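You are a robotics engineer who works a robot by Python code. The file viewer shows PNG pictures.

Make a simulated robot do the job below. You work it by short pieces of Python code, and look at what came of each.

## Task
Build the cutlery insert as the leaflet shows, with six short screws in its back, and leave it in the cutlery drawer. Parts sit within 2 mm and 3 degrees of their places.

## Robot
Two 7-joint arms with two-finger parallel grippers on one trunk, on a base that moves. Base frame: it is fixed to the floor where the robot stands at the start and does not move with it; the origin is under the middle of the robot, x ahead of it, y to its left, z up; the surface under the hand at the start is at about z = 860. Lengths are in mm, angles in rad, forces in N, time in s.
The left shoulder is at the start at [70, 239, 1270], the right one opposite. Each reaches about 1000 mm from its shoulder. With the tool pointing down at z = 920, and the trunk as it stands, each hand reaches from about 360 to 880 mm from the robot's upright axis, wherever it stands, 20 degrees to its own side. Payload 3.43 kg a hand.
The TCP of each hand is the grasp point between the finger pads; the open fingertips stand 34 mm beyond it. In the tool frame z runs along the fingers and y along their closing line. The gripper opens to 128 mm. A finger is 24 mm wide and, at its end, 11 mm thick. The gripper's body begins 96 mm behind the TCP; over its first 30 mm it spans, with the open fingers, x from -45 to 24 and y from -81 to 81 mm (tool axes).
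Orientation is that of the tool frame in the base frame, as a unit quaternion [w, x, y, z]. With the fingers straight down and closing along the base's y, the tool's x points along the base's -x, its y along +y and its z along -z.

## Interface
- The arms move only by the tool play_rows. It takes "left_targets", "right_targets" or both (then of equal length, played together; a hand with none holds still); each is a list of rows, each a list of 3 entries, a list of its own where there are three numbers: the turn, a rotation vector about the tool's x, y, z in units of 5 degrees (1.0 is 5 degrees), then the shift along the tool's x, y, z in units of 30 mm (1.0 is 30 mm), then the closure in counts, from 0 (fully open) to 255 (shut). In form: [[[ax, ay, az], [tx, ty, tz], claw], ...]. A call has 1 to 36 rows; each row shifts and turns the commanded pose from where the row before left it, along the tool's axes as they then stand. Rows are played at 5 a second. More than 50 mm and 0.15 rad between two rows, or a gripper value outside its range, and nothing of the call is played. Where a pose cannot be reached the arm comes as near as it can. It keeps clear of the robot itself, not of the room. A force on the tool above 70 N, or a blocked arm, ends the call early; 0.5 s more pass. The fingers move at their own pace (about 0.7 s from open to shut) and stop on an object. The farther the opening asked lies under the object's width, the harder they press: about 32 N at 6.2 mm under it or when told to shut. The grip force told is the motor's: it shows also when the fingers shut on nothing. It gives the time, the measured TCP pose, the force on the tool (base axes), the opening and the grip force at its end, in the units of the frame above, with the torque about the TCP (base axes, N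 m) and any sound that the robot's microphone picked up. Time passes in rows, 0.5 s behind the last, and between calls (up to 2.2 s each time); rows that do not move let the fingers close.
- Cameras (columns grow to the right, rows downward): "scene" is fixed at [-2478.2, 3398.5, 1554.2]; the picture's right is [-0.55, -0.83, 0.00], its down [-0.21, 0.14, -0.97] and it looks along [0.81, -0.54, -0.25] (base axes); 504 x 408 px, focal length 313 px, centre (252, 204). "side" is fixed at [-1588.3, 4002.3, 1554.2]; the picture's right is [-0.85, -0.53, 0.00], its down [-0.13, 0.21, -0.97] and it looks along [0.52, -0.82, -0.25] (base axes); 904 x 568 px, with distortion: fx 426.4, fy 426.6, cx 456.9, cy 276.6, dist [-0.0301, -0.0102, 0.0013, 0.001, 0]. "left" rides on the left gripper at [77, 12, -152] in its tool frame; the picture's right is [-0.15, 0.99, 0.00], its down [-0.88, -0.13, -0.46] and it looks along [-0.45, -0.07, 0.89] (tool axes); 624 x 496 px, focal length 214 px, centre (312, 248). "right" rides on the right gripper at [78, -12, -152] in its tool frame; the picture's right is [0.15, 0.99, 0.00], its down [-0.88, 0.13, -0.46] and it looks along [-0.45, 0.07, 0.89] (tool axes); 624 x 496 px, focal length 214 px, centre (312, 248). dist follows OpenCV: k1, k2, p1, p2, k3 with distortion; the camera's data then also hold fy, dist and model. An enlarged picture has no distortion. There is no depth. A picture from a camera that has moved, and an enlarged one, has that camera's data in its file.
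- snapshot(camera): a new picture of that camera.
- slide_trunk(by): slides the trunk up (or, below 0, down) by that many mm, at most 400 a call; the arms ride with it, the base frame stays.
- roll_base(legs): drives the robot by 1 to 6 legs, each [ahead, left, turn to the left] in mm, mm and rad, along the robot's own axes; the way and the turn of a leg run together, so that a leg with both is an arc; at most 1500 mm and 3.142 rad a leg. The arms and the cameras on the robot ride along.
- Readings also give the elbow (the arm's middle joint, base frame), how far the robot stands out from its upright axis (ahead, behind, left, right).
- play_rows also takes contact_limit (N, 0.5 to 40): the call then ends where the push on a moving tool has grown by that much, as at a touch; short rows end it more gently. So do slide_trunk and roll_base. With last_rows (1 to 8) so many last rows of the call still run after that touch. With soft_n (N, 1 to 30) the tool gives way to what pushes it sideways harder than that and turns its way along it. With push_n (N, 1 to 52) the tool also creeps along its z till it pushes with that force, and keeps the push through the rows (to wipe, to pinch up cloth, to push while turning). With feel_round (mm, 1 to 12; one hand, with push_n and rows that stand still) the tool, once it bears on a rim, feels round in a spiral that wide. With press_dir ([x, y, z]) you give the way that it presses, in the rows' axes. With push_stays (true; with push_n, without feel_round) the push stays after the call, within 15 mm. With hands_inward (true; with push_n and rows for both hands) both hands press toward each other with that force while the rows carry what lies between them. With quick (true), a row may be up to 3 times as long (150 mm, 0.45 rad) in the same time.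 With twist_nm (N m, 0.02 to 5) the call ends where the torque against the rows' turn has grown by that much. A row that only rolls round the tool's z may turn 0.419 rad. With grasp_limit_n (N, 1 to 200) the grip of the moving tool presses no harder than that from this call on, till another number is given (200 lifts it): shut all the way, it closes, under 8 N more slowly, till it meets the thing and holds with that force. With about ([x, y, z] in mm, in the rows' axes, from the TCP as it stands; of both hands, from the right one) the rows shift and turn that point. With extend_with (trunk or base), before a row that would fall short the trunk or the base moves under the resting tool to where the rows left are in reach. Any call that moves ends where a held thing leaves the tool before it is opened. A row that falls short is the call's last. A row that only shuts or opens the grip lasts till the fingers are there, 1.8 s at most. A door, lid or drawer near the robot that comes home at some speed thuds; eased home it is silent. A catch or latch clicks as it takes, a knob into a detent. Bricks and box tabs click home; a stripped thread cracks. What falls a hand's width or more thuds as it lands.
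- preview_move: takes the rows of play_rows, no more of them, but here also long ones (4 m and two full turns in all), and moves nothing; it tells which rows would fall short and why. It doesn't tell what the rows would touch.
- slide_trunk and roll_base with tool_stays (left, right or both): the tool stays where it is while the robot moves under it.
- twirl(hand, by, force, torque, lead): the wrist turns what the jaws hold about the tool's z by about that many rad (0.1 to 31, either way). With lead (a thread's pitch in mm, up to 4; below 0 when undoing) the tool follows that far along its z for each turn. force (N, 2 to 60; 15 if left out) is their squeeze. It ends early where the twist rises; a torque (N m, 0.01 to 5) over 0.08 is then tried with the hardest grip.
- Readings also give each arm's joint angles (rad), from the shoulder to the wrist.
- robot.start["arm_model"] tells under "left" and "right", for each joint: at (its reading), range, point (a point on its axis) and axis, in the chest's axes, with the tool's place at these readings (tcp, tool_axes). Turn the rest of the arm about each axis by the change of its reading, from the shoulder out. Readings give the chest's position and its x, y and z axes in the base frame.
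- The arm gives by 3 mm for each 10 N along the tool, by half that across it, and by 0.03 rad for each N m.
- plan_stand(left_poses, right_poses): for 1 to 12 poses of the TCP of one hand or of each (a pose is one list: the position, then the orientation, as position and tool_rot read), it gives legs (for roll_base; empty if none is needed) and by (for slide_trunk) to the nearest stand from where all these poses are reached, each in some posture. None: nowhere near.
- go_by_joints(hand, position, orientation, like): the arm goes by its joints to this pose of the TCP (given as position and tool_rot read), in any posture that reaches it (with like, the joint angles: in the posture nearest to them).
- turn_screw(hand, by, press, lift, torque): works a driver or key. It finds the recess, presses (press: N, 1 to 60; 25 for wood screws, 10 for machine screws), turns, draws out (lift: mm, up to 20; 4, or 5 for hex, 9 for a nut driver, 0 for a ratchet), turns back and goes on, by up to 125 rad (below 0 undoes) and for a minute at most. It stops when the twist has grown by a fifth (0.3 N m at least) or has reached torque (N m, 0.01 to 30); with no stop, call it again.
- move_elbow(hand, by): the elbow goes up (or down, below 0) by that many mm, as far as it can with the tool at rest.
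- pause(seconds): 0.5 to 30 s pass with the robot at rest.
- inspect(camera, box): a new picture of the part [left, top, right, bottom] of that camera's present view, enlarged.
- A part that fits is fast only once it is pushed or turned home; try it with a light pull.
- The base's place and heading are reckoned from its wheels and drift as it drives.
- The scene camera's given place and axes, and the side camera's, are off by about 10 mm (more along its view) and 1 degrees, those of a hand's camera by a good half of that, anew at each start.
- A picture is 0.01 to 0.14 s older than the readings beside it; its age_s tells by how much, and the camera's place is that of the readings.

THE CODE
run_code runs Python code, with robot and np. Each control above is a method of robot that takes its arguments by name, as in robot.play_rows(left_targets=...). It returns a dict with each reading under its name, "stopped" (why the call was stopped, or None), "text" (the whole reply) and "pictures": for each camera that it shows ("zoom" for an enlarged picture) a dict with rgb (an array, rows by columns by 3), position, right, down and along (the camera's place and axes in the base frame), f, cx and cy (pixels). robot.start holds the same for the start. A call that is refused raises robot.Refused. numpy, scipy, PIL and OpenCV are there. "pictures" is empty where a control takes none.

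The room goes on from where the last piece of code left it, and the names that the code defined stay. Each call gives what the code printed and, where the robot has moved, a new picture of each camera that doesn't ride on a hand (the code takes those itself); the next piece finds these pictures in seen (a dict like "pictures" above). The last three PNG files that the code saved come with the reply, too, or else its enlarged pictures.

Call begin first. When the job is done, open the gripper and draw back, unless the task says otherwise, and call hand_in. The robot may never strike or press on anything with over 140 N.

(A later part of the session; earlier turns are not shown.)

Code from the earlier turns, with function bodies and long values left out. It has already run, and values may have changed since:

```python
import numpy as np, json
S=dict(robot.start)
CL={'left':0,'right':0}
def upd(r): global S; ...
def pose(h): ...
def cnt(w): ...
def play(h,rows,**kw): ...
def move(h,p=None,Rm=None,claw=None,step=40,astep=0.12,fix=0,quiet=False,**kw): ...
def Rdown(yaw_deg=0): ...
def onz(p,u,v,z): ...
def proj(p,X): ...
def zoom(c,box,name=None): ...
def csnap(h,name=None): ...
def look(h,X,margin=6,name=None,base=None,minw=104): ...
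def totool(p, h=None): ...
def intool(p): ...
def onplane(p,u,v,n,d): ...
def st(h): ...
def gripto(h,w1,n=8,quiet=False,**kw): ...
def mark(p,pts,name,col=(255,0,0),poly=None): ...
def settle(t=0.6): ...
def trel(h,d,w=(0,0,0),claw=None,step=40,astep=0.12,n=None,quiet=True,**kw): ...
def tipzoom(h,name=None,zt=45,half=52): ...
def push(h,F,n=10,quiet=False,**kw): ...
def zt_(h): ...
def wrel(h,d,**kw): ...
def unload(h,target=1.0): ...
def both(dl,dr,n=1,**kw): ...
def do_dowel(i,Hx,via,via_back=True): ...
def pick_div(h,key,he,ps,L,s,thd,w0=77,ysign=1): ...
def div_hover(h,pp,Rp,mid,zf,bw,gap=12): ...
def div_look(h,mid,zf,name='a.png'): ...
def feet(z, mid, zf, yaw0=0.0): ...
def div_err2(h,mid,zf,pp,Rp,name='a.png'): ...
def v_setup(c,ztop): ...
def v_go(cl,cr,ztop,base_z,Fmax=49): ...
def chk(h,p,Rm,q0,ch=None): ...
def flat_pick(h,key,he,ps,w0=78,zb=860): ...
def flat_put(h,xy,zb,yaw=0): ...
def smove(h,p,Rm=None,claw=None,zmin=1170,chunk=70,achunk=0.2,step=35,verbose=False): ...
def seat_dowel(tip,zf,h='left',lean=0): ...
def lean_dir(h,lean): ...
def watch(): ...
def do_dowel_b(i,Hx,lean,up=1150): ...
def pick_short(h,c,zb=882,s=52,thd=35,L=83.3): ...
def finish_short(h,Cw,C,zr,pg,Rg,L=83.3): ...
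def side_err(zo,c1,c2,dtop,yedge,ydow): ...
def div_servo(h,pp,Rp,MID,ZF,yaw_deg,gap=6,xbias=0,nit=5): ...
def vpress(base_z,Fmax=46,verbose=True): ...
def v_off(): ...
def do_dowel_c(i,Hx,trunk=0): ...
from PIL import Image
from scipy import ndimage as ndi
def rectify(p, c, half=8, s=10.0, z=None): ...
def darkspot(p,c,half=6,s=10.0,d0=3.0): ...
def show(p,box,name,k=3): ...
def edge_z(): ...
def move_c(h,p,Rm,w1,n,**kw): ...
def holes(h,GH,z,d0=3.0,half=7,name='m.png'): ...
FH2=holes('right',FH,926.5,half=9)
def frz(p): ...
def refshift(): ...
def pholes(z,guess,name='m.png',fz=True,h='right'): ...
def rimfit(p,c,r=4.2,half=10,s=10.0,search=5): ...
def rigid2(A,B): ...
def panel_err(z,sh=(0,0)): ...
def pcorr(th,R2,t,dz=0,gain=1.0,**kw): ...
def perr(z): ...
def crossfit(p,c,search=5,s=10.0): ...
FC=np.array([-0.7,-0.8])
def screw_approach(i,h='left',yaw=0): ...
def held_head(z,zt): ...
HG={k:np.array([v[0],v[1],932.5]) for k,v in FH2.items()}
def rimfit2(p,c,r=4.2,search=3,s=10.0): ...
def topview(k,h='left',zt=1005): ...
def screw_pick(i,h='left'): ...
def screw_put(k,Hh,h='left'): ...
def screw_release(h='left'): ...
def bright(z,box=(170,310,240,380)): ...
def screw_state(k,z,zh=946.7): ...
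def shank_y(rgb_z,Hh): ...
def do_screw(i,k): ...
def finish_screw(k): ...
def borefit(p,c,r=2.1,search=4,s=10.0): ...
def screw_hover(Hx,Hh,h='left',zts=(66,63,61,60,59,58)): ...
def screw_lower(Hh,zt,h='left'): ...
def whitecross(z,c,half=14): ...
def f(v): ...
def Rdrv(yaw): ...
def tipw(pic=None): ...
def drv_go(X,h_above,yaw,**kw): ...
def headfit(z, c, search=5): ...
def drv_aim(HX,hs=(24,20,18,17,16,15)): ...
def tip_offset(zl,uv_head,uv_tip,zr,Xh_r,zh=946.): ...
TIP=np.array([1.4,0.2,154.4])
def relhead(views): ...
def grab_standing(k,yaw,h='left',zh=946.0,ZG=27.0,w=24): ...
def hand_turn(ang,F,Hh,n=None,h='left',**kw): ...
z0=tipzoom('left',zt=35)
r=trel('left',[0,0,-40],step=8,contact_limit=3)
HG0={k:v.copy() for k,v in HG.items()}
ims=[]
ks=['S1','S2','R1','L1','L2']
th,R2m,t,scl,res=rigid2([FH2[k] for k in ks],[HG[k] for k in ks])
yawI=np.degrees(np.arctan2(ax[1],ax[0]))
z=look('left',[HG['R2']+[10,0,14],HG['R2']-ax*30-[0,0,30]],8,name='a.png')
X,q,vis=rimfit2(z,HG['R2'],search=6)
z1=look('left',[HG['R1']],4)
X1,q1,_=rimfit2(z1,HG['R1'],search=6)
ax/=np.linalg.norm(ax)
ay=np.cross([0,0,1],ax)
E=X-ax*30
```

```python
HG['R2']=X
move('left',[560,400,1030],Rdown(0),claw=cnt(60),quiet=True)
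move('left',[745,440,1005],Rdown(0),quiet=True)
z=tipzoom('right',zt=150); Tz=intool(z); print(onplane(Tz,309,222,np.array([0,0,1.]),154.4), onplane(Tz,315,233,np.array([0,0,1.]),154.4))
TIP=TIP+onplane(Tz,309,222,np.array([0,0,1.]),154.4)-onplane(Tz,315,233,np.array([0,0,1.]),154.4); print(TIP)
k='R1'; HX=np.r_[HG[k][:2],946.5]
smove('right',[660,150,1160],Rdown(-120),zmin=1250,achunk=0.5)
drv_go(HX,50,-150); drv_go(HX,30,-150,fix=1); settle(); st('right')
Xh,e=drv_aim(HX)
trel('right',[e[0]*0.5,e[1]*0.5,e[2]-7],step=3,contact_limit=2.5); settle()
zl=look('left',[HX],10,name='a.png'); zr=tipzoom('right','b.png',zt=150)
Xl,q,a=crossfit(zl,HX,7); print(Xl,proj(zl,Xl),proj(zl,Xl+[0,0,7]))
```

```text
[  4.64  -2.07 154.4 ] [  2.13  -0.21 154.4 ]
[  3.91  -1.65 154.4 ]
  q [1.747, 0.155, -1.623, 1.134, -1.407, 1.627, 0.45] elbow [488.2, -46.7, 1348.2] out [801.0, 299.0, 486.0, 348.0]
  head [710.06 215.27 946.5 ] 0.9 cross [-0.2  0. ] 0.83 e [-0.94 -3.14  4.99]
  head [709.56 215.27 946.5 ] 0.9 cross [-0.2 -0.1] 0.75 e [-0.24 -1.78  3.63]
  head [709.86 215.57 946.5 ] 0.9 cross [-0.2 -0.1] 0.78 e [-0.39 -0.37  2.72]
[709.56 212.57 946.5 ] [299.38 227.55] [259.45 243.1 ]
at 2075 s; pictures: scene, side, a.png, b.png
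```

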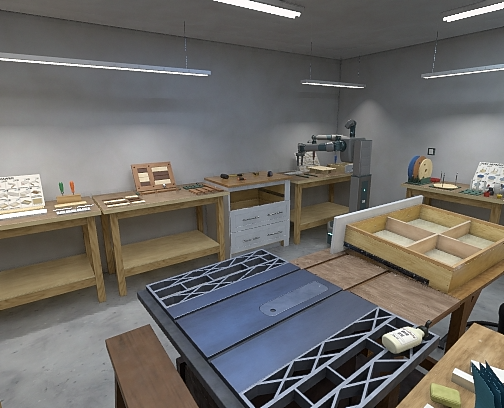

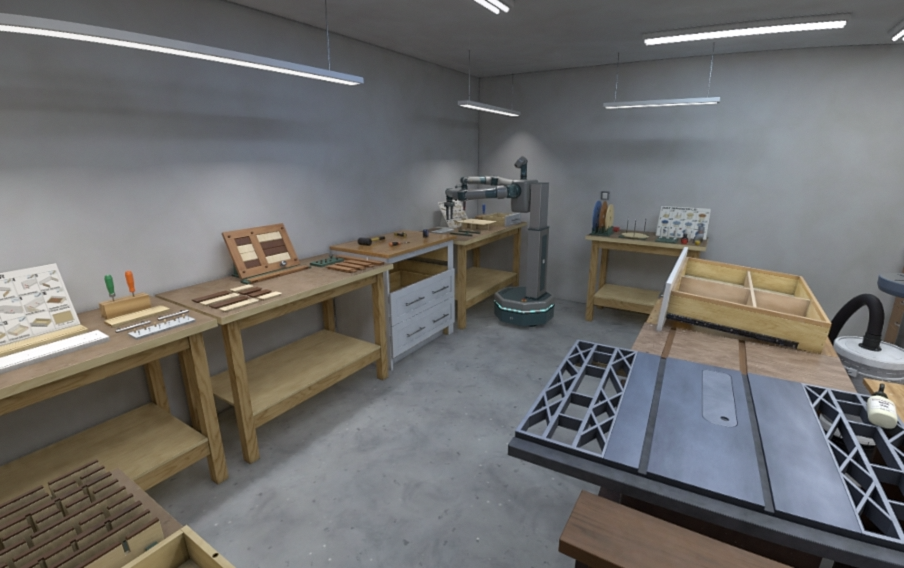

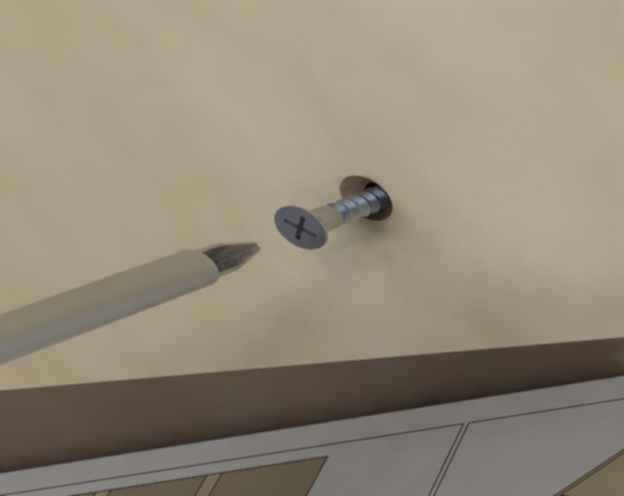

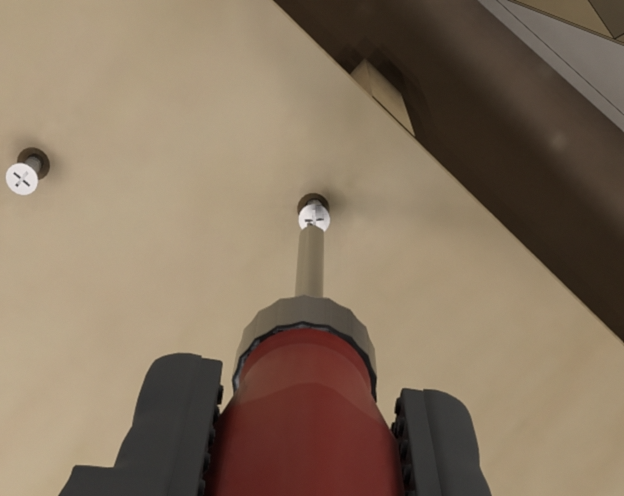

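```python
def drive(by,**kw):
    t0=S['t']; z0=tipw()
    r=upd(robot.turn_screw(hand='right',by=by,**{'press':25,'lift':0,**kw}))
    known=('position','tool_rot','force','wrist_torque','width','gripper_force','joint angles','elbow')
    print({k:v for k,v in r.items() if not any(k==a+'_'+b for a in('left','right') for b in known) and k not in('text','pictures','trunk travel left (down, up)','robot x, y, heading','stands out','chest position','chest axes')})
    print(' tip',z0,'->',tipw(),'z',pose('right')[1][:,2],'F',r['right_force'],'T',r['right_wrist_torque'],'q7',r['right_joint angles'][6],'elbow',r['right_elbow']); return r
r=drive(15)
zl=look('left',[HX],10,name='a.png'); zr=tipzoom('right','b.png',zt=150)
```

```text
{'stopped': None, 't': 2137.3, 'stops so far': 2, 'turned': 14.957}
 tip [710.91 217.85 952.87] -> [710.29 215.36 936.55] z [-0.01 -0.03 -1.  ] F [0.3, -0.3, 4.6] T [0.18, -0.06, -0.04] q7 -0.337 elbow [495.5, -43.5, 1304.8]
at 2137 s; pictures: scene, side, a.png, b.png
```

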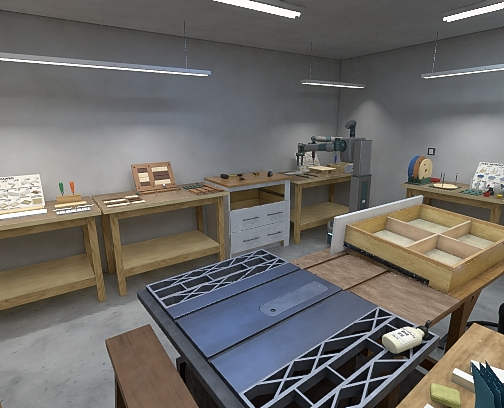

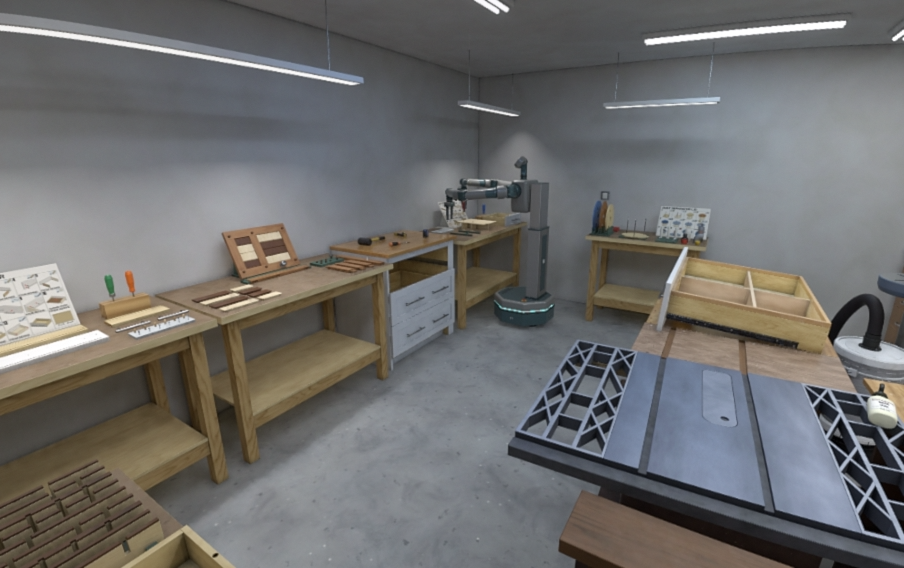

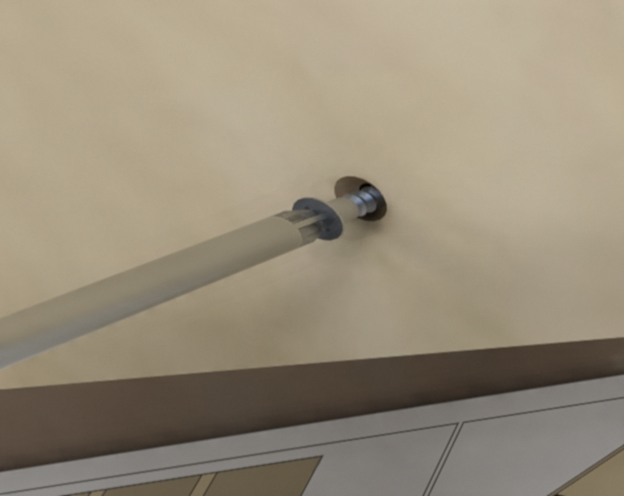

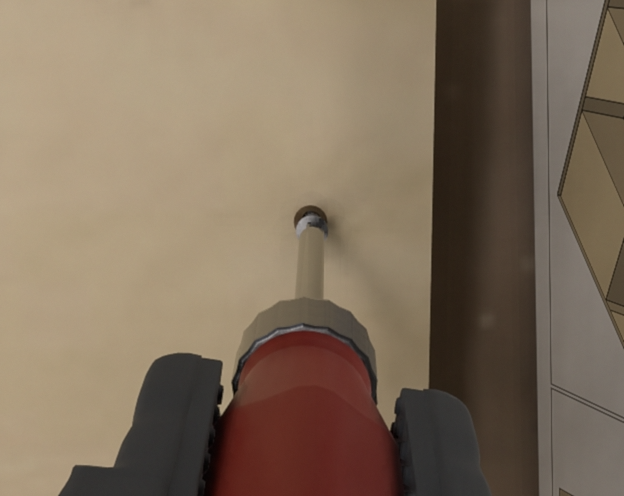

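```python
r=drive(45)
zl=look('left',[HX],10,name='a.png'); zr=tipzoom('right','b.png',zt=150)
```

```text
{'stopped': None, 't': 2193.4, 'stops so far': 2, 'turned': 21.537}
 tip [710.29 215.36 936.55] -> [714.27 214.33 929.95] z [-0.02  0.01 -1.  ] F [0.0, 1.3, 4.6] T [0.11, -0.03, 0.02] q7 2.135 elbow [493.9, -44.8, 1293.6]
at 2193 s; pictures: scene, side, a.png, b.png
```

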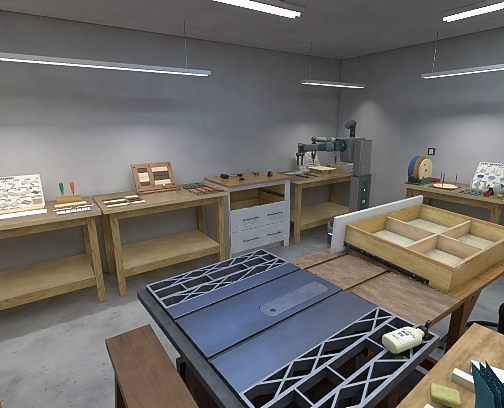

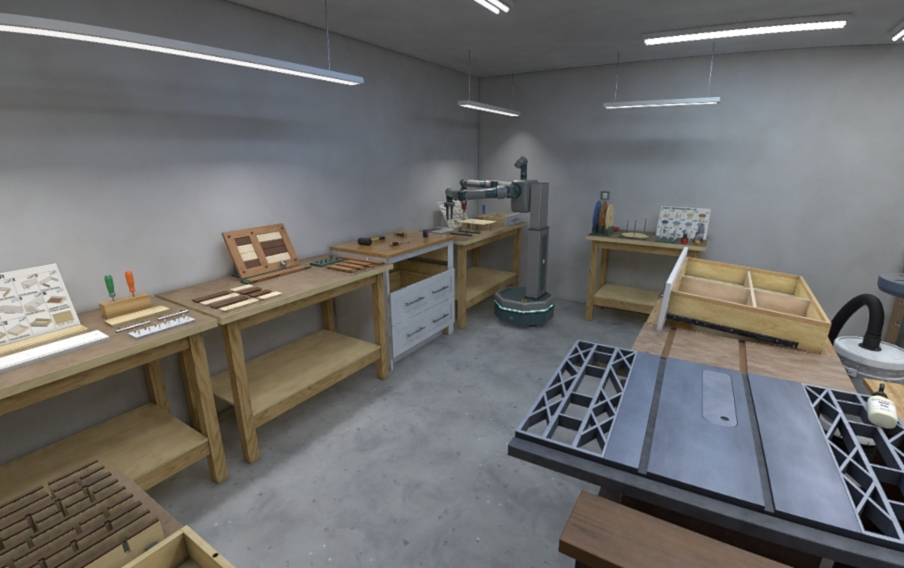

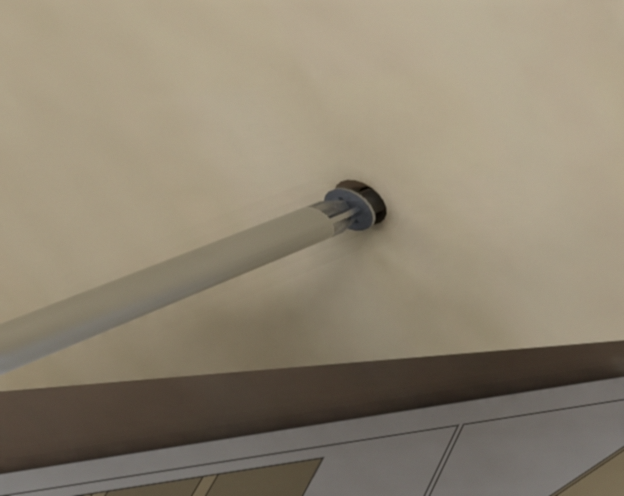

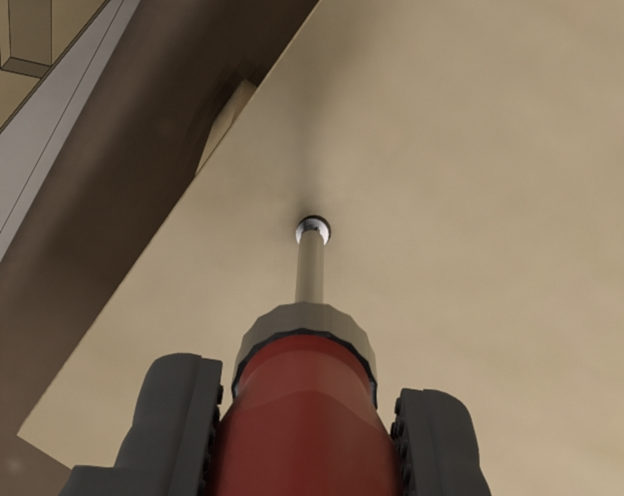

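```python
r=drive(14)
zl=look('left',[HX],10,name='a.png'); pl=csnap('left','l.png')
```

```text
{'stopped': 'the twist has grown', 't': 2227.3, 'stops so far': 2, 'turned': 10.804}
 tip [714.27 214.33 929.95] -> [709.38 214.3  921.29] z [-0.02 -0.03 -1.  ] F [-0.6, -0.4, -0.1] T [0.1, 0.15, 0.0] q7 -0.344 elbow [496.6, -42.3, 1290.9]
at 2227 s; pictures: scene, side, a.png, l.png
```

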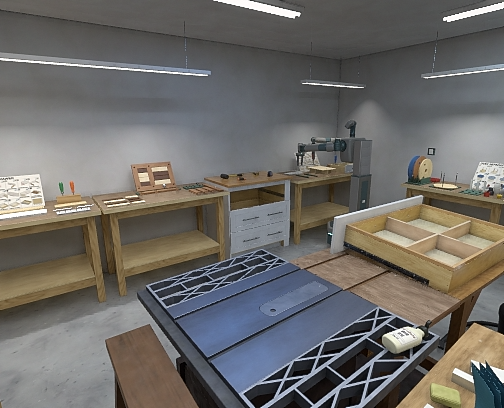

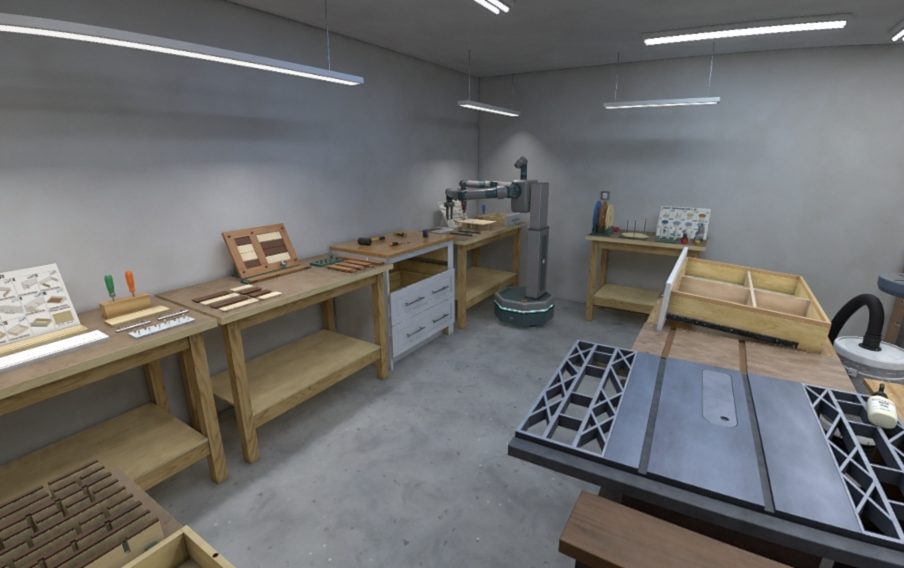

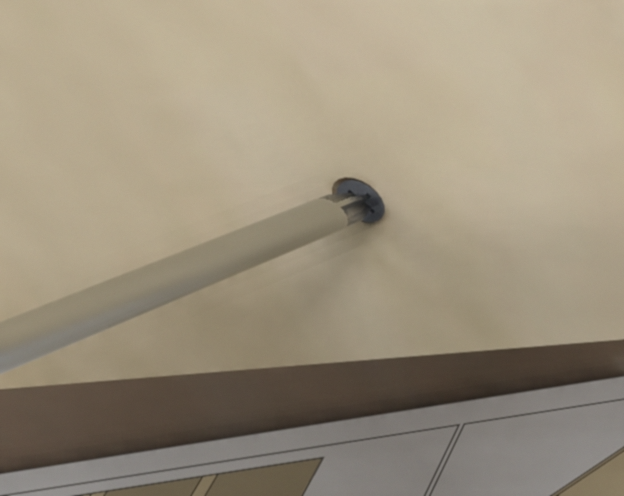

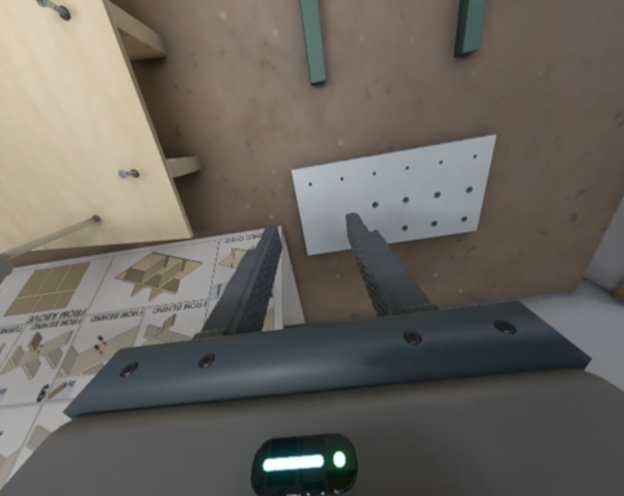

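```python
def drv_state(name=None):
    z=tipzoom('right',name,zt=-45); T=intool(z)
    best=None
    f=z['rgb'].astype(float); red=ndi.binary_fill_holes(ndi.binary_closing(f[...,0]>1.6*f[...,1],iterations=3)); m=red&(f[...,1]>0.7*f[...,0])&(f[...,1]>60)
    m=ndi.binary_opening(m,iterations=2); lab,n=ndi.label(m); k=np.argmax(ndi.sum(m,lab,range(1,n+1)))+1; v,u=np.nonzero(lab==k)
    P=np.array([onplane(T,a,b,np.array([0,0,1.]),-37.6) for a,b in zip(u[::5],v[::5])])
    c=P.mean(0); rad=np.sqrt(((P-c)**2).sum(1).mean())
    return c,rad,T['position']
r=wrel('right',[0,0,12],step=3,contact_limit=5,quiet=False); assert not r['stopped']
wrel('right',[0,0,30],step=8); settle()
print(drv_state('a.png'))
zl=look('left',[HG['R1']+[0,0,15]],10,name='b.png'); print(tipw())
```

```text
t=2228.5 stop=None
 right p=[713.1, 214.7, 1087.9] z=[-0.015, -0.027, -1.0] y=[0.971, -0.24, -0.008] F=[0.2, 0.8, -0.4] T=[-0.02, -0.01, 0.04] w=26.6 g=26.1
(array([ -7.36,  -0.02, -37.6 ]), np.float64(3.275508767072791), array([  85.24,   -9.12, -159.27]))
[710.67 214.97 964.07]
at 2230 s; pictures: scene, side, a.png, b.png
```

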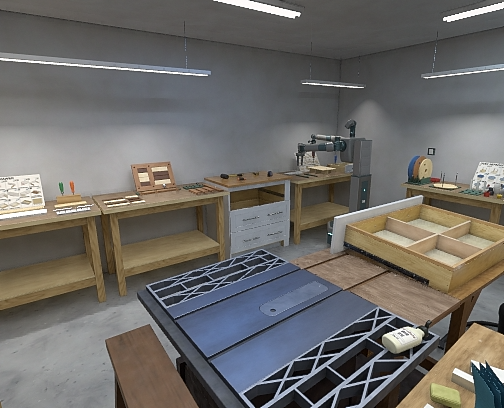

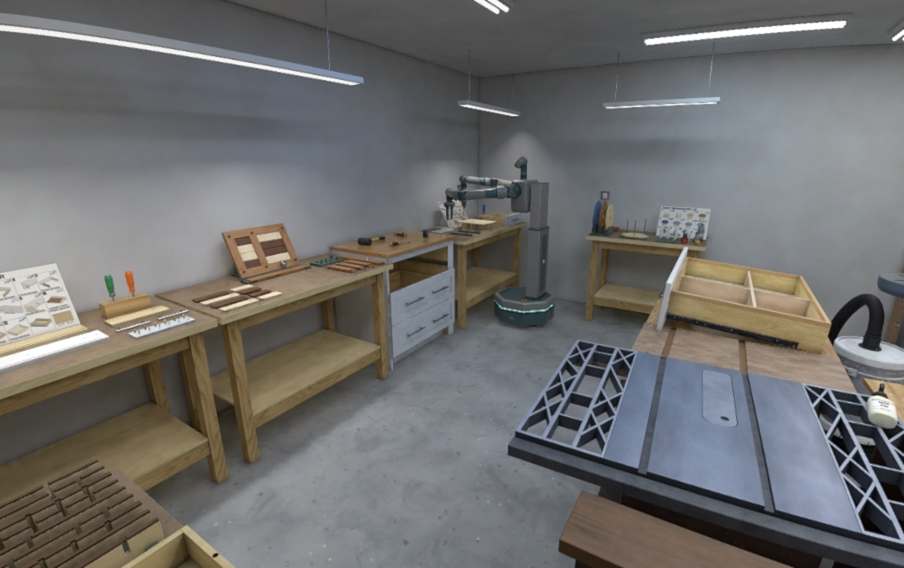

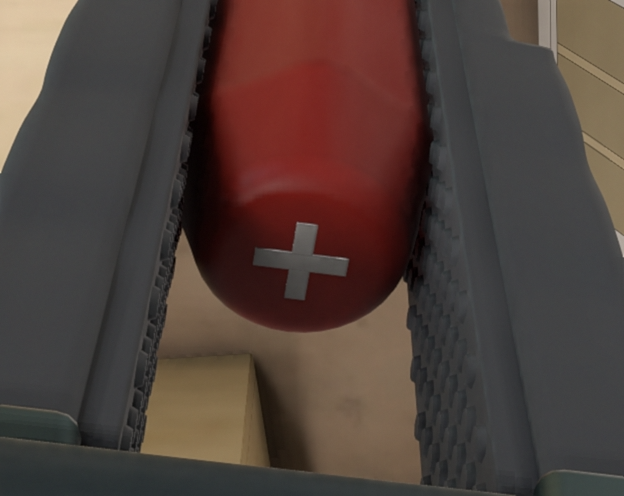

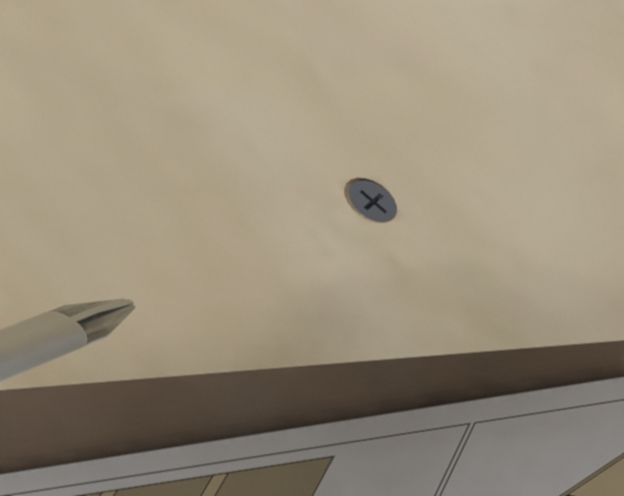

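```python
TIP[2]-=8.5; TIP[0]=3.9
smove('right',[600,-40,1160],Rdown(-90),zmin=1250,achunk=0.5)
def pulltest(h='left',maxn=9):
    z0=zt_(h); ok=False; n=0
    for n in range(1,maxn+1):
        trel(h,[0,0,-0.9]); settle(0.5); F=S[h+'_mean force']
        if F[2]<-2.0: ok=True; break
    print('  pull',ok,'after',n,round(zt_(h)-z0,1),F)
    for m in range(n+3):
        if S[h+'_mean force'][2]>(-0.5 if ok else 1.0): break
        trel(h,[0,0,0.9]); settle(0.5)
    print('  back',round(zt_(h)-z0,1),S[h+'_mean force'])
    return ok
def pinch(h='left'):
    gripto(h,10.5,5,quiet=True); gripto(h,6,6,quiet=True); r=gripto(h,0,3,quiet=True); print('  pinch',r[h+'_width'],r[h+'_mean force'])
move('left',[560,330,1020],Rdown(0),claw=cnt(24),quiet=True)
z=grab_standing('R2',20); st('left')
pinch(); z0=tipzoom('left',zt=35)
r=push('left',11,10); z1=tipzoom('left',zt=35)
unload('left'); ok=pulltest(); z2=tipzoom('left',zt=35)
Image.fromarray(np.hstack([bright(z0),bright(z1),bright(z2)])).resize((1260,420),Image.BICUBIC).save('a.png')
```

```text
hole [443.08 233.42 932.5 ] 0.98 0.62 e [ 0.57  1.98 19.81]
  hole [443.42 233.31 932.5 ] 0.98 0.63 e [ 0.9  -0.21  1.94]
  hole [442.54 233.39 932.5 ] 0.99 0.64 e [0.26 1.29 0.87]
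  hole [442.64 233.08 932.5 ] 0.99 0.63 e [ 0.8   0.41 -1.21]
  hole [442.2  233.76 932.5 ] 0.99 0.63 e [ 0.88 -0.68  0.43]
  hole [442.22 233.65 932.5 ] 0.99 0.64 e [-0.92  0.18 -0.12]
  head-hole [-2.6  2.2] 0.86 in tool [ 0.07  2.35 26.89]
  q [1.351, 0.319, -1.515, 2.117, 1.381, -1.665, 2.135] elbow [478.7, 571.7, 1186.3] out [666.0, 299.0, 407.0, 601.0]
  pinch 6.5 [-1.75, -0.98, 2.5]
t=2259.2 stop=None
 left p=[443.1, 234.7, 972.4] z=[-0.006, -0.003, -1.0] y=[-0.341, 0.94, -0.001] F=[-0.5, 0.9, 11.4] T=[0.04, 0.06, 0.03] w=6.5 g=24.6
 extra {'left_mean force': [-0.96, 0.44, 9.57], 'right_mean force': [0.03, 0.0, -1.04]}
  pull False after 9 7.3 [-0.07, 0.42, -0.19]
  back 2.4 [1.36, 1.06, 1.29]
at 2277 s; pictures: scene, side, a.png
```

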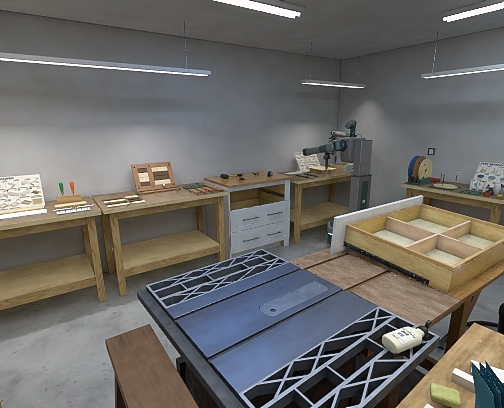

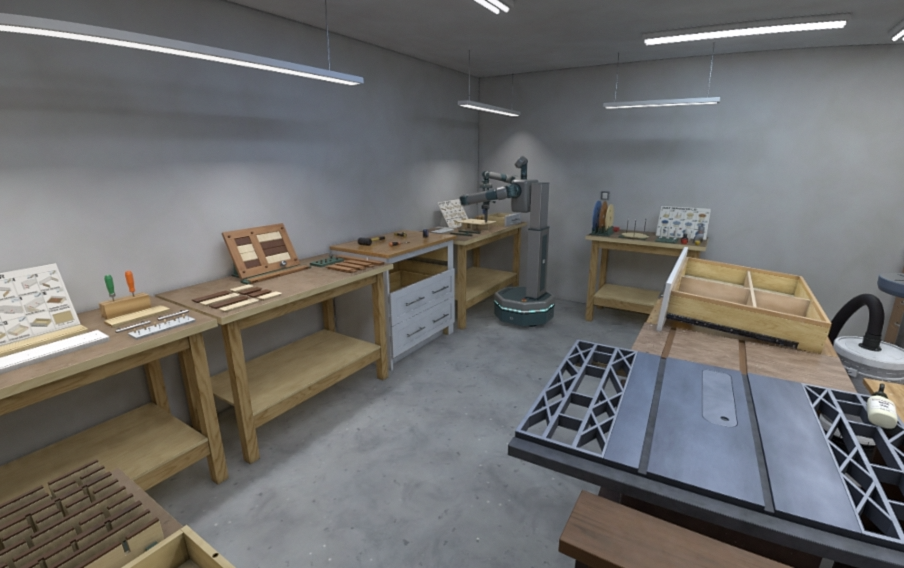

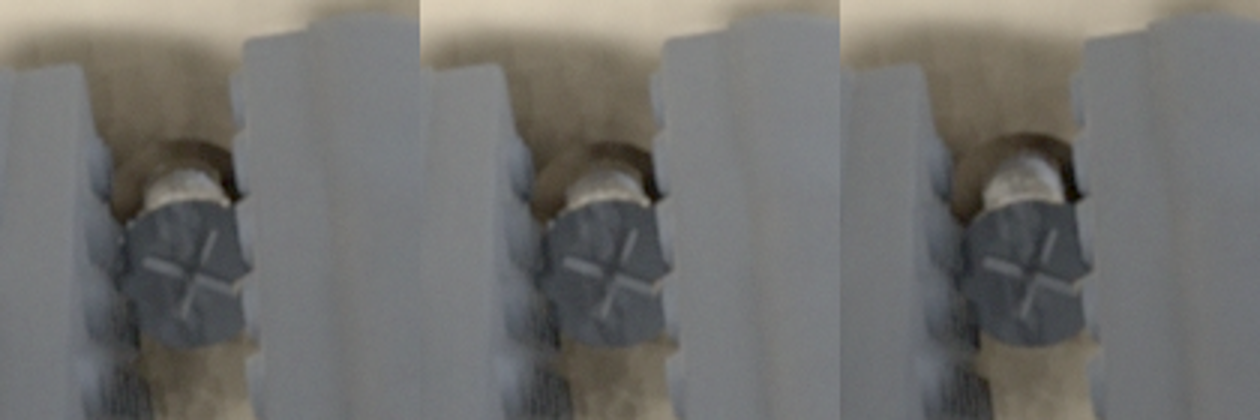

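```python
trel('left',[-2.5,0,0.3],step=0.8); settle(); print(S['left_mean force'])
z0=tipzoom('left',zt=35)
gripto('left',9,8,quiet=True); gripto('left',18,4,quiet=True)
z1=tipzoom('left',zt=35); screw_state('R2',z1,946.)
Image.fromarray(np.hstack([bright(z0),bright(z1)])).resize((840,420),Image.BICUBIC).save('a.png')
```

```text
[-1.82, 0.23, 2.63]
R2 hole [442.77 232.45 932.5 ] 0.99 0.7 head-hole [-0.2  0.7] 0.94 height if upright 13.4 cam off [-71.97 -14.1 ]
at 2283 s; pictures: scene, side, a.png
```

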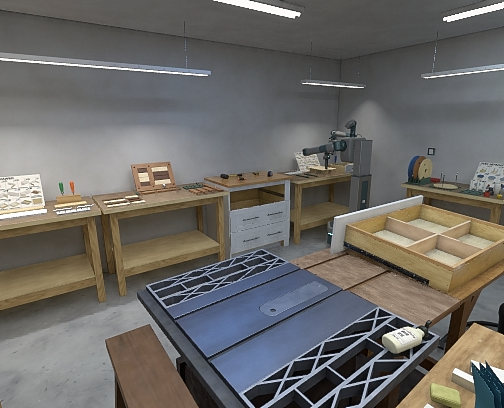

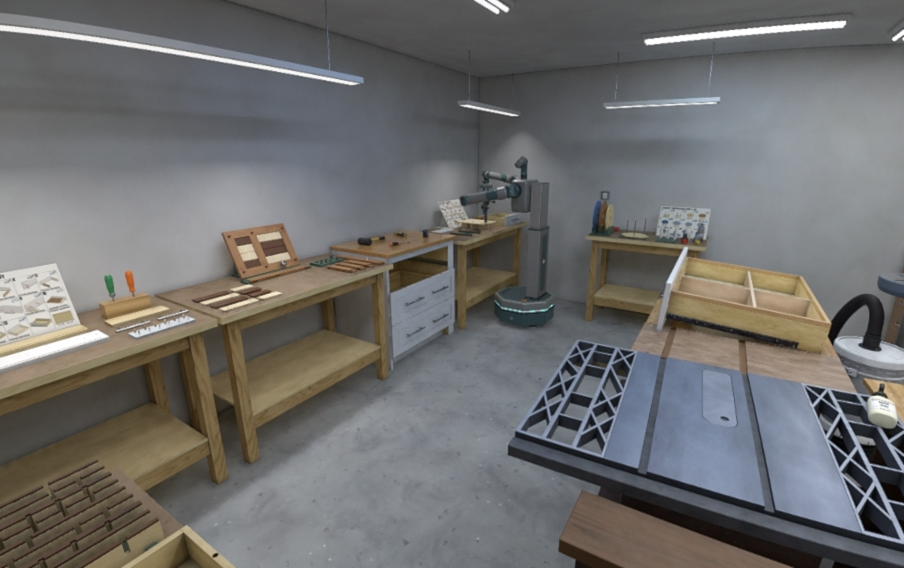

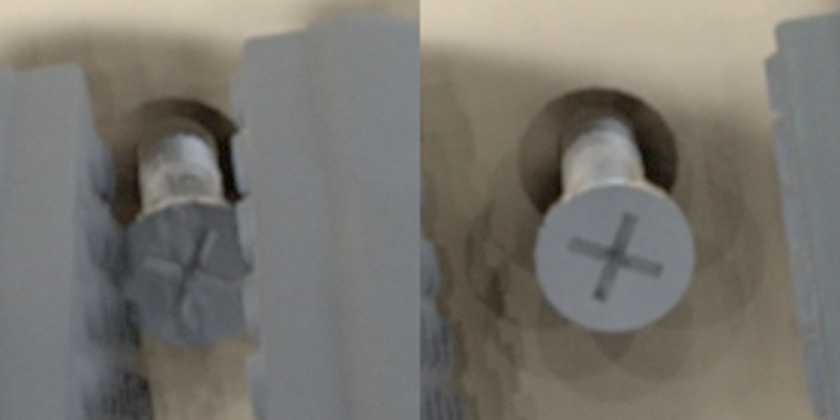

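```python
def centre_on(k,h='left',ZG=27.0,zh=946.0,n=4):
    c=HG[k]; tz=ZG+zh-932.5
    for it in range(n):
        z=tipzoom(h,zt=40); p0,R0=totool(z); X,q,vis=rimfit2(z,c,search=3); c=X; e=R0.T@(X-p0)-np.r_[FC,tz]; assert q>0.5
        if abs(e[0])<0.9 and abs(e[1])<0.45 and abs(e[2])<1.5 or it==n-1: break
        trel(h,e*0.65,step=3); settle()
    HG[k]=X; Xh,qh,a=crossfit(z,np.r_[X[:2],zh],5); Hh=R0.T@(Xh-p0); print('  e',e,'head-hole',(Xh-X)[:2],qh,'head',Hh); return Hh,R0.T@(Xh-X)
Hh,lean=centre_on('R2')
pinch(); z0=tipzoom('left',zt=35)
r=push('left',11,10); z1=tipzoom('left',zt=35)
unload('left'); ok=pulltest(maxn=7)
if not ok:
    r=hand_turn(1.6,7,np.array([Hh[0],FC[1],Hh[2]])); unload('left'); ok=pulltest(maxn=7)
z2=tipzoom('left',zt=35)
Image.fromarray(np.hstack([bright(z0),bright(z1),bright(z2)])).resize((1260,420),Image.BICUBIC).save('a.png')
```

```text
e [ 0.26  0.15 -1.03] head-hole [-0.2  0.7] 0.95 head [-0.41  0.11 25.97]
  pinch 6.5 [1.11, -0.15, 0.13]
t=2293.2 stop=None
 left p=[441.1, 232.2, 971.4] z=[-0.004, -0.003, -1.0] y=[-0.339, 0.941, -0.001] F=[1.3, -1.6, 11.2] T=[-0.03, -0.02, -0.03] w=6.4 g=23.1
 extra {'left_mean force': [0.42, -0.58, 9.91], 'right_mean force': [0.23, 0.01, -0.95]}
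  pull False after 7 3.4 [-0.28, -0.15, 0.1]
  back -0.8 [-0.55, -1.8, 2.33]
t=2310.3 stop=None
 left p=[444.4, 232.3, 968.7] z=[-0.007, 0.0, -1.0] y=[0.95, 0.313, -0.007] F=[-1.5, 1.2, 5.7] T=[0.02, 0.05, -0.03] w=6.5 g=24.1
 extra {'left_mean force': [-2.55, 0.38, 4.31], 'right_mean force': [0.01, -0.32, -0.89]}
0.534
  pull False after 7 6.3 [-0.07, 0.08, -0.37]
  back 1.2 [1.02, -0.17, 1.21]
at 2324 s; pictures: scene, side, a.png
```

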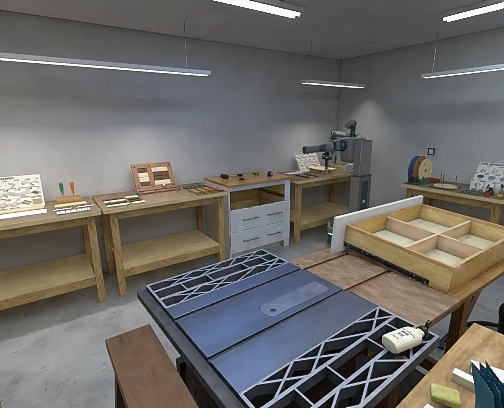

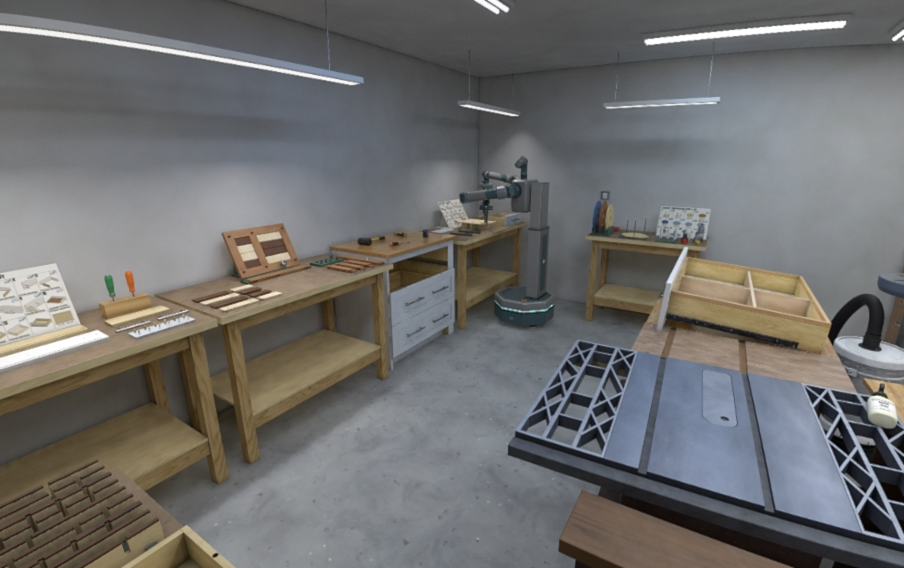

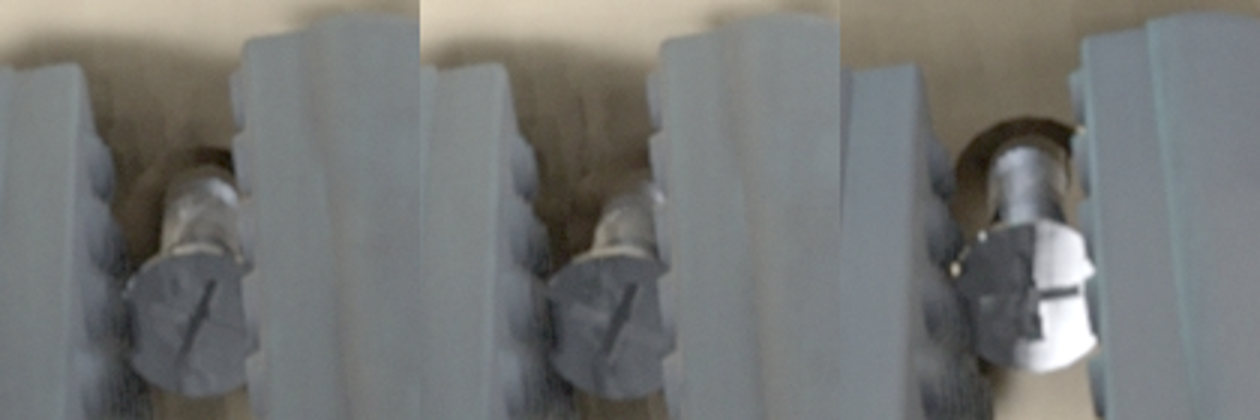

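```python
def release(h='left'):
    gripto(h,9,8,quiet=True); gripto(h,20,4,quiet=True)
def spin_to(k,yaw,h='left'):
    # open fingers turn round the standing screw, raised clear of it
    trel(h,[0,0,-16],step=8); p0,R0=pose(h)
    cur=np.degrees(np.arctan2(-R0[0,1],R0[1,1])); q7=S[h+'_joint angles'][6]
    d=np.radians(yaw-cur); 
    while q7+d>2.95: d-=2*np.pi
    while q7+d<-2.95+0.0: d+=2*np.pi
    if q7+d+2*np.pi<2.95: d+=2*np.pi
    n=int(np.ceil(abs(d)/0.25)); 
    if n: play(h,[[[0,0,float(-d/n/np.radians(5))],[0,0,0],CL[h]]]*n)
release(); spin_to('R2',20)
z=grab_standing('R2',20,ZG=29); st('left')
```

```text
hole [444.29 235.35 932.5 ] 0.96 0.66 e [-0.91  2.46 18.81]
  hole [443.04 233.84 932.5 ] 0.96 0.69 e [ 0.07 -2.33  1.08]
  hole [443.14 234.75 932.5 ] 0.99 0.7 e [-0.32 -0.12  2.58]
  hole [443.58 235.16 932.5 ] 0.99 0.7 e [ 0.14  0.54 -0.24]
  hole [443.73 235.08 932.5 ] 0.99 0.7 e [ 0.12  0.46 -0.24]
  head-hole [-0.4  0.6] 0.93 in tool [-0.44  0.32 28.76]
  q [1.34, 0.325, -1.503, 2.121, 1.375, -1.677, 2.135] elbow [476.4, 568.8, 1180.3] out [666.0, 299.0, 409.0, 601.0]
at 2340 s; pictures: scene, side, a.png
```

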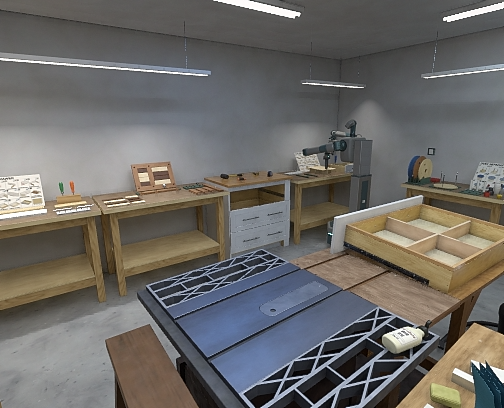

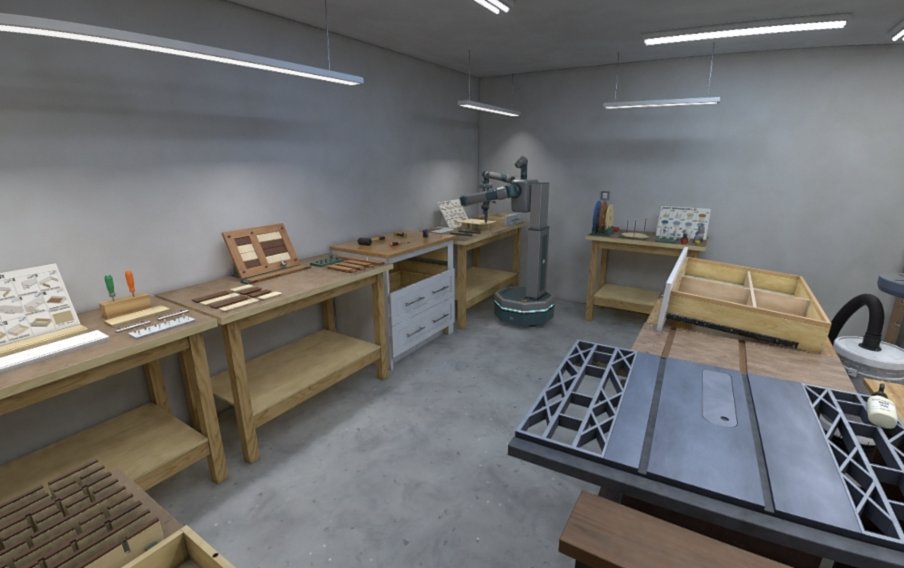

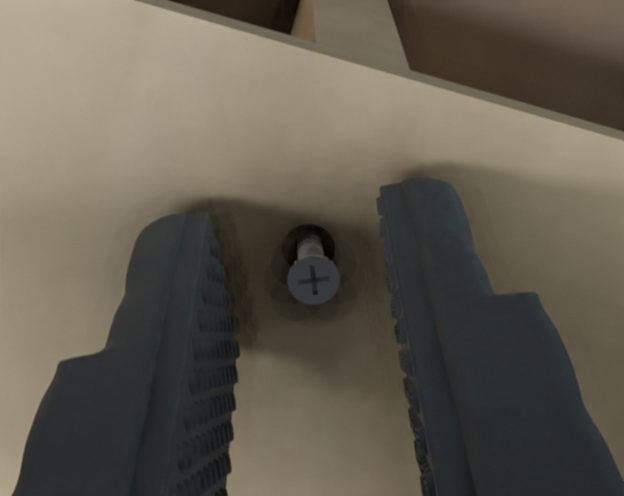

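```python
A=onz(z,316,42,926.5); B=onz(z,410,70,926.5); M=(A+B)/2; e1=onz(z,140,0.5,932.5); e2=onz(z,623,139,932.5); ey=(e2-e1)/np.linalg.norm(e2-e1)
print('rail width',np.linalg.norm(A-B),'rail mid - hole, along the edge',(M-HG['R2'])@ey,'edge dir',ey,'across',np.cross(ey,M-HG['R2'])[2])
trel('left',[0,0.5,0]); pinch(); ims=[bright(tipzoom('left',zt=35))]
Hh=np.array([-0.4,-0.5,29.])
r=push('left',12,6); ims.append(bright(tipzoom('left',zt=35)))
for i in range(3):
    r=hand_turn(0.9,12,Hh); ims.append(bright(tipzoom('left',zt=35)))
unload('left'); ok=pulltest(maxn=10); ims.append(bright(tipzoom('left',zt=35)))
Image.fromarray(np.vstack([np.hstack(ims[:3]),np.hstack(ims[3:])])).resize((1260,840),Image.BICUBIC).save('a.png')
```

```text
rail width 15.090549101055487 rail mid - hole, along the edge 0.13126958660538804 edge dir [0.09 1.   0.  ] across 30.20908572519485
  pinch 6.5 [1.3, -0.24, 0.28]
t=2346.4 stop=None
 left p=[442.9, 235.6, 972.7] z=[-0.0, 0.002, -1.0] y=[-0.344, 0.939, 0.002] F=[0.0, 0.9, 12.1] T=[0.03, -0.01, 0.01] w=6.9 g=23.7
 extra {'left_mean force': [0.02, 0.34, 10.24], 'right_mean force': [0.05, -0.06, -0.89]}
t=2348.8 stop=None
 left p=[443.2, 236.9, 967.0] z=[-0.001, -0.004, -1.0] y=[0.516, 0.857, -0.004] F=[-0.5, -1.1, 4.9] T=[-0.04, 0.01, -0.01] w=6.5 g=22.9
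 extra {'left_mean force': [0.16, -0.52, 8.08], 'right_mean force': [-0.04, -0.13, -0.81]}
1.243
t=2350.9 stop=None
 left p=[444.0, 236.1, 964.4] z=[0.0, 0.0, -1.0] y=[0.992, 0.128, 0.0] F=[-0.1, -0.1, 10.8] T=[0.02, 0.04, 0.09] w=6.7 g=24.1
 extra {'left_mean force': [-1.21, 0.43, 11.26], 'right_mean force': [-0.05, 0.19, -1.06]}
0.349
t=2353.1 stop=None
 left p=[442.9, 235.3, 965.5] z=[0.001, -0.002, -1.0] y=[0.716, -0.699, 0.002] F=[-1.4, 0.5, 8.5] T=[-0.03, 0.01, 0.01] w=6.6 g=23.4
 extra {'left_mean force': [-1.47, 0.55, 12.13], 'right_mean force': [-0.03, 0.02, -0.69]}
-0.545
  pull True after 10 8.4 [0.18, 0.25, -3.85]
  back 8.0 [-0.44, -0.87, 2.41]
at 2369 s; pictures: scene, side, a.png
```

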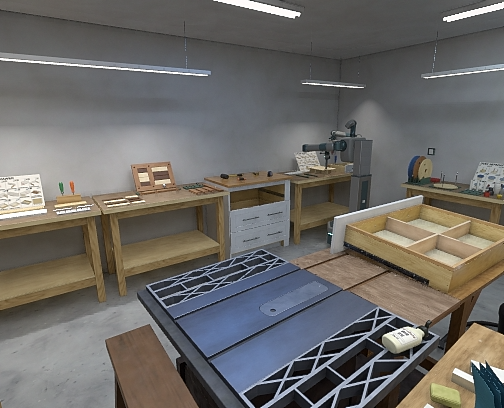

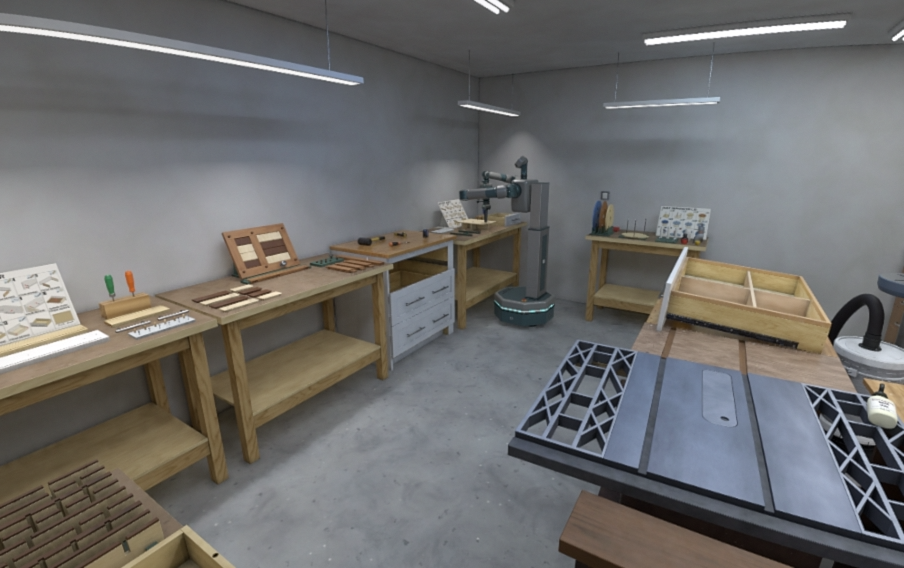

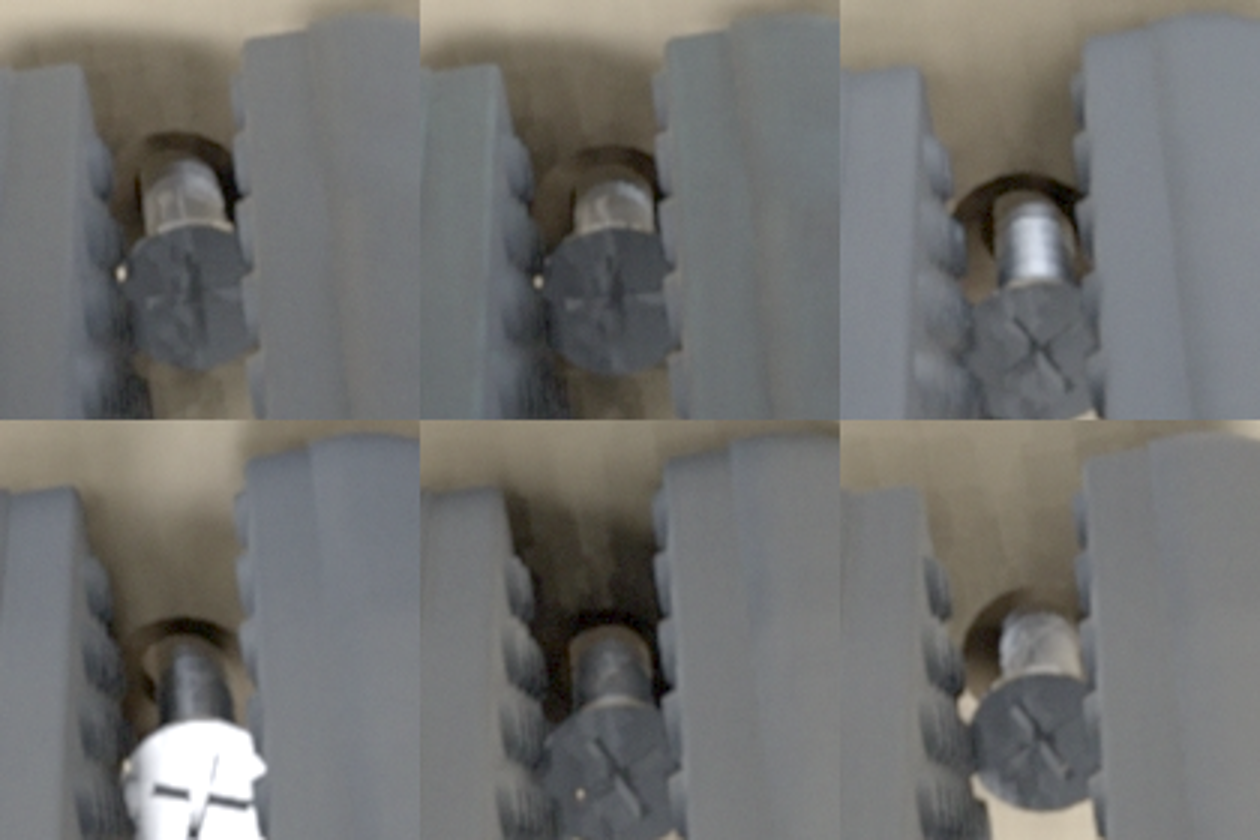

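```python
def nudge_test(k,h='left'):
    Hh,lean=centre_on(k,n=2)
    w=S[h+'_width']; gap=w/2-3.8
    trel(h,[0,gap-1.0+Hh[1]-FC[1],0],step=3); F=0
    for i in range(6):
        trel(h,[0,0.7,0]); settle(0.5); F=(pose(h)[1].T@np.array(S[h+'_mean force']))[1]
        if F<-1.5: break
    trel(h,[0,-(gap-1.0+Hh[1]-FC[1])-0.7*(i+1),0],step=3); settle(0.5)
    Hh2,lean2=centre_on(k,n=1)
    print('  nudge',k,'steps',i+1,'F',round(F,1),'lean before/after',lean[:2],lean2[:2]); return F<-1.5
unload('left'); release(); print(nudge_test('R2'))
z=tipzoom('left','a.png',zt=35)
```

```text
Traceback (most recent call last):
  File "code225", line 11, in <module>
    unload('left'); release(); print(nudge_test('R2'))
                                     ~~~~~~~~~~^^^^^^
  File "code225", line 2, in nudge_test
    Hh,lean=centre_on(k,n=2)
            ~~~~~~~~~^^^^^^^
  File "code222", line 4, in centre_on
    z=tipzoom(h,zt=40); p0,R0=totool(z); X,q,vis=rimfit2(z,c,search=3); c=X; e=R0.T@(X-p0)-np.r_[FC,tz]; assert q>0.5
                                                                                                                ^^^^^
AssertionError
at 2372 s; pictures: scene, side, 3294_zoom.png
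```

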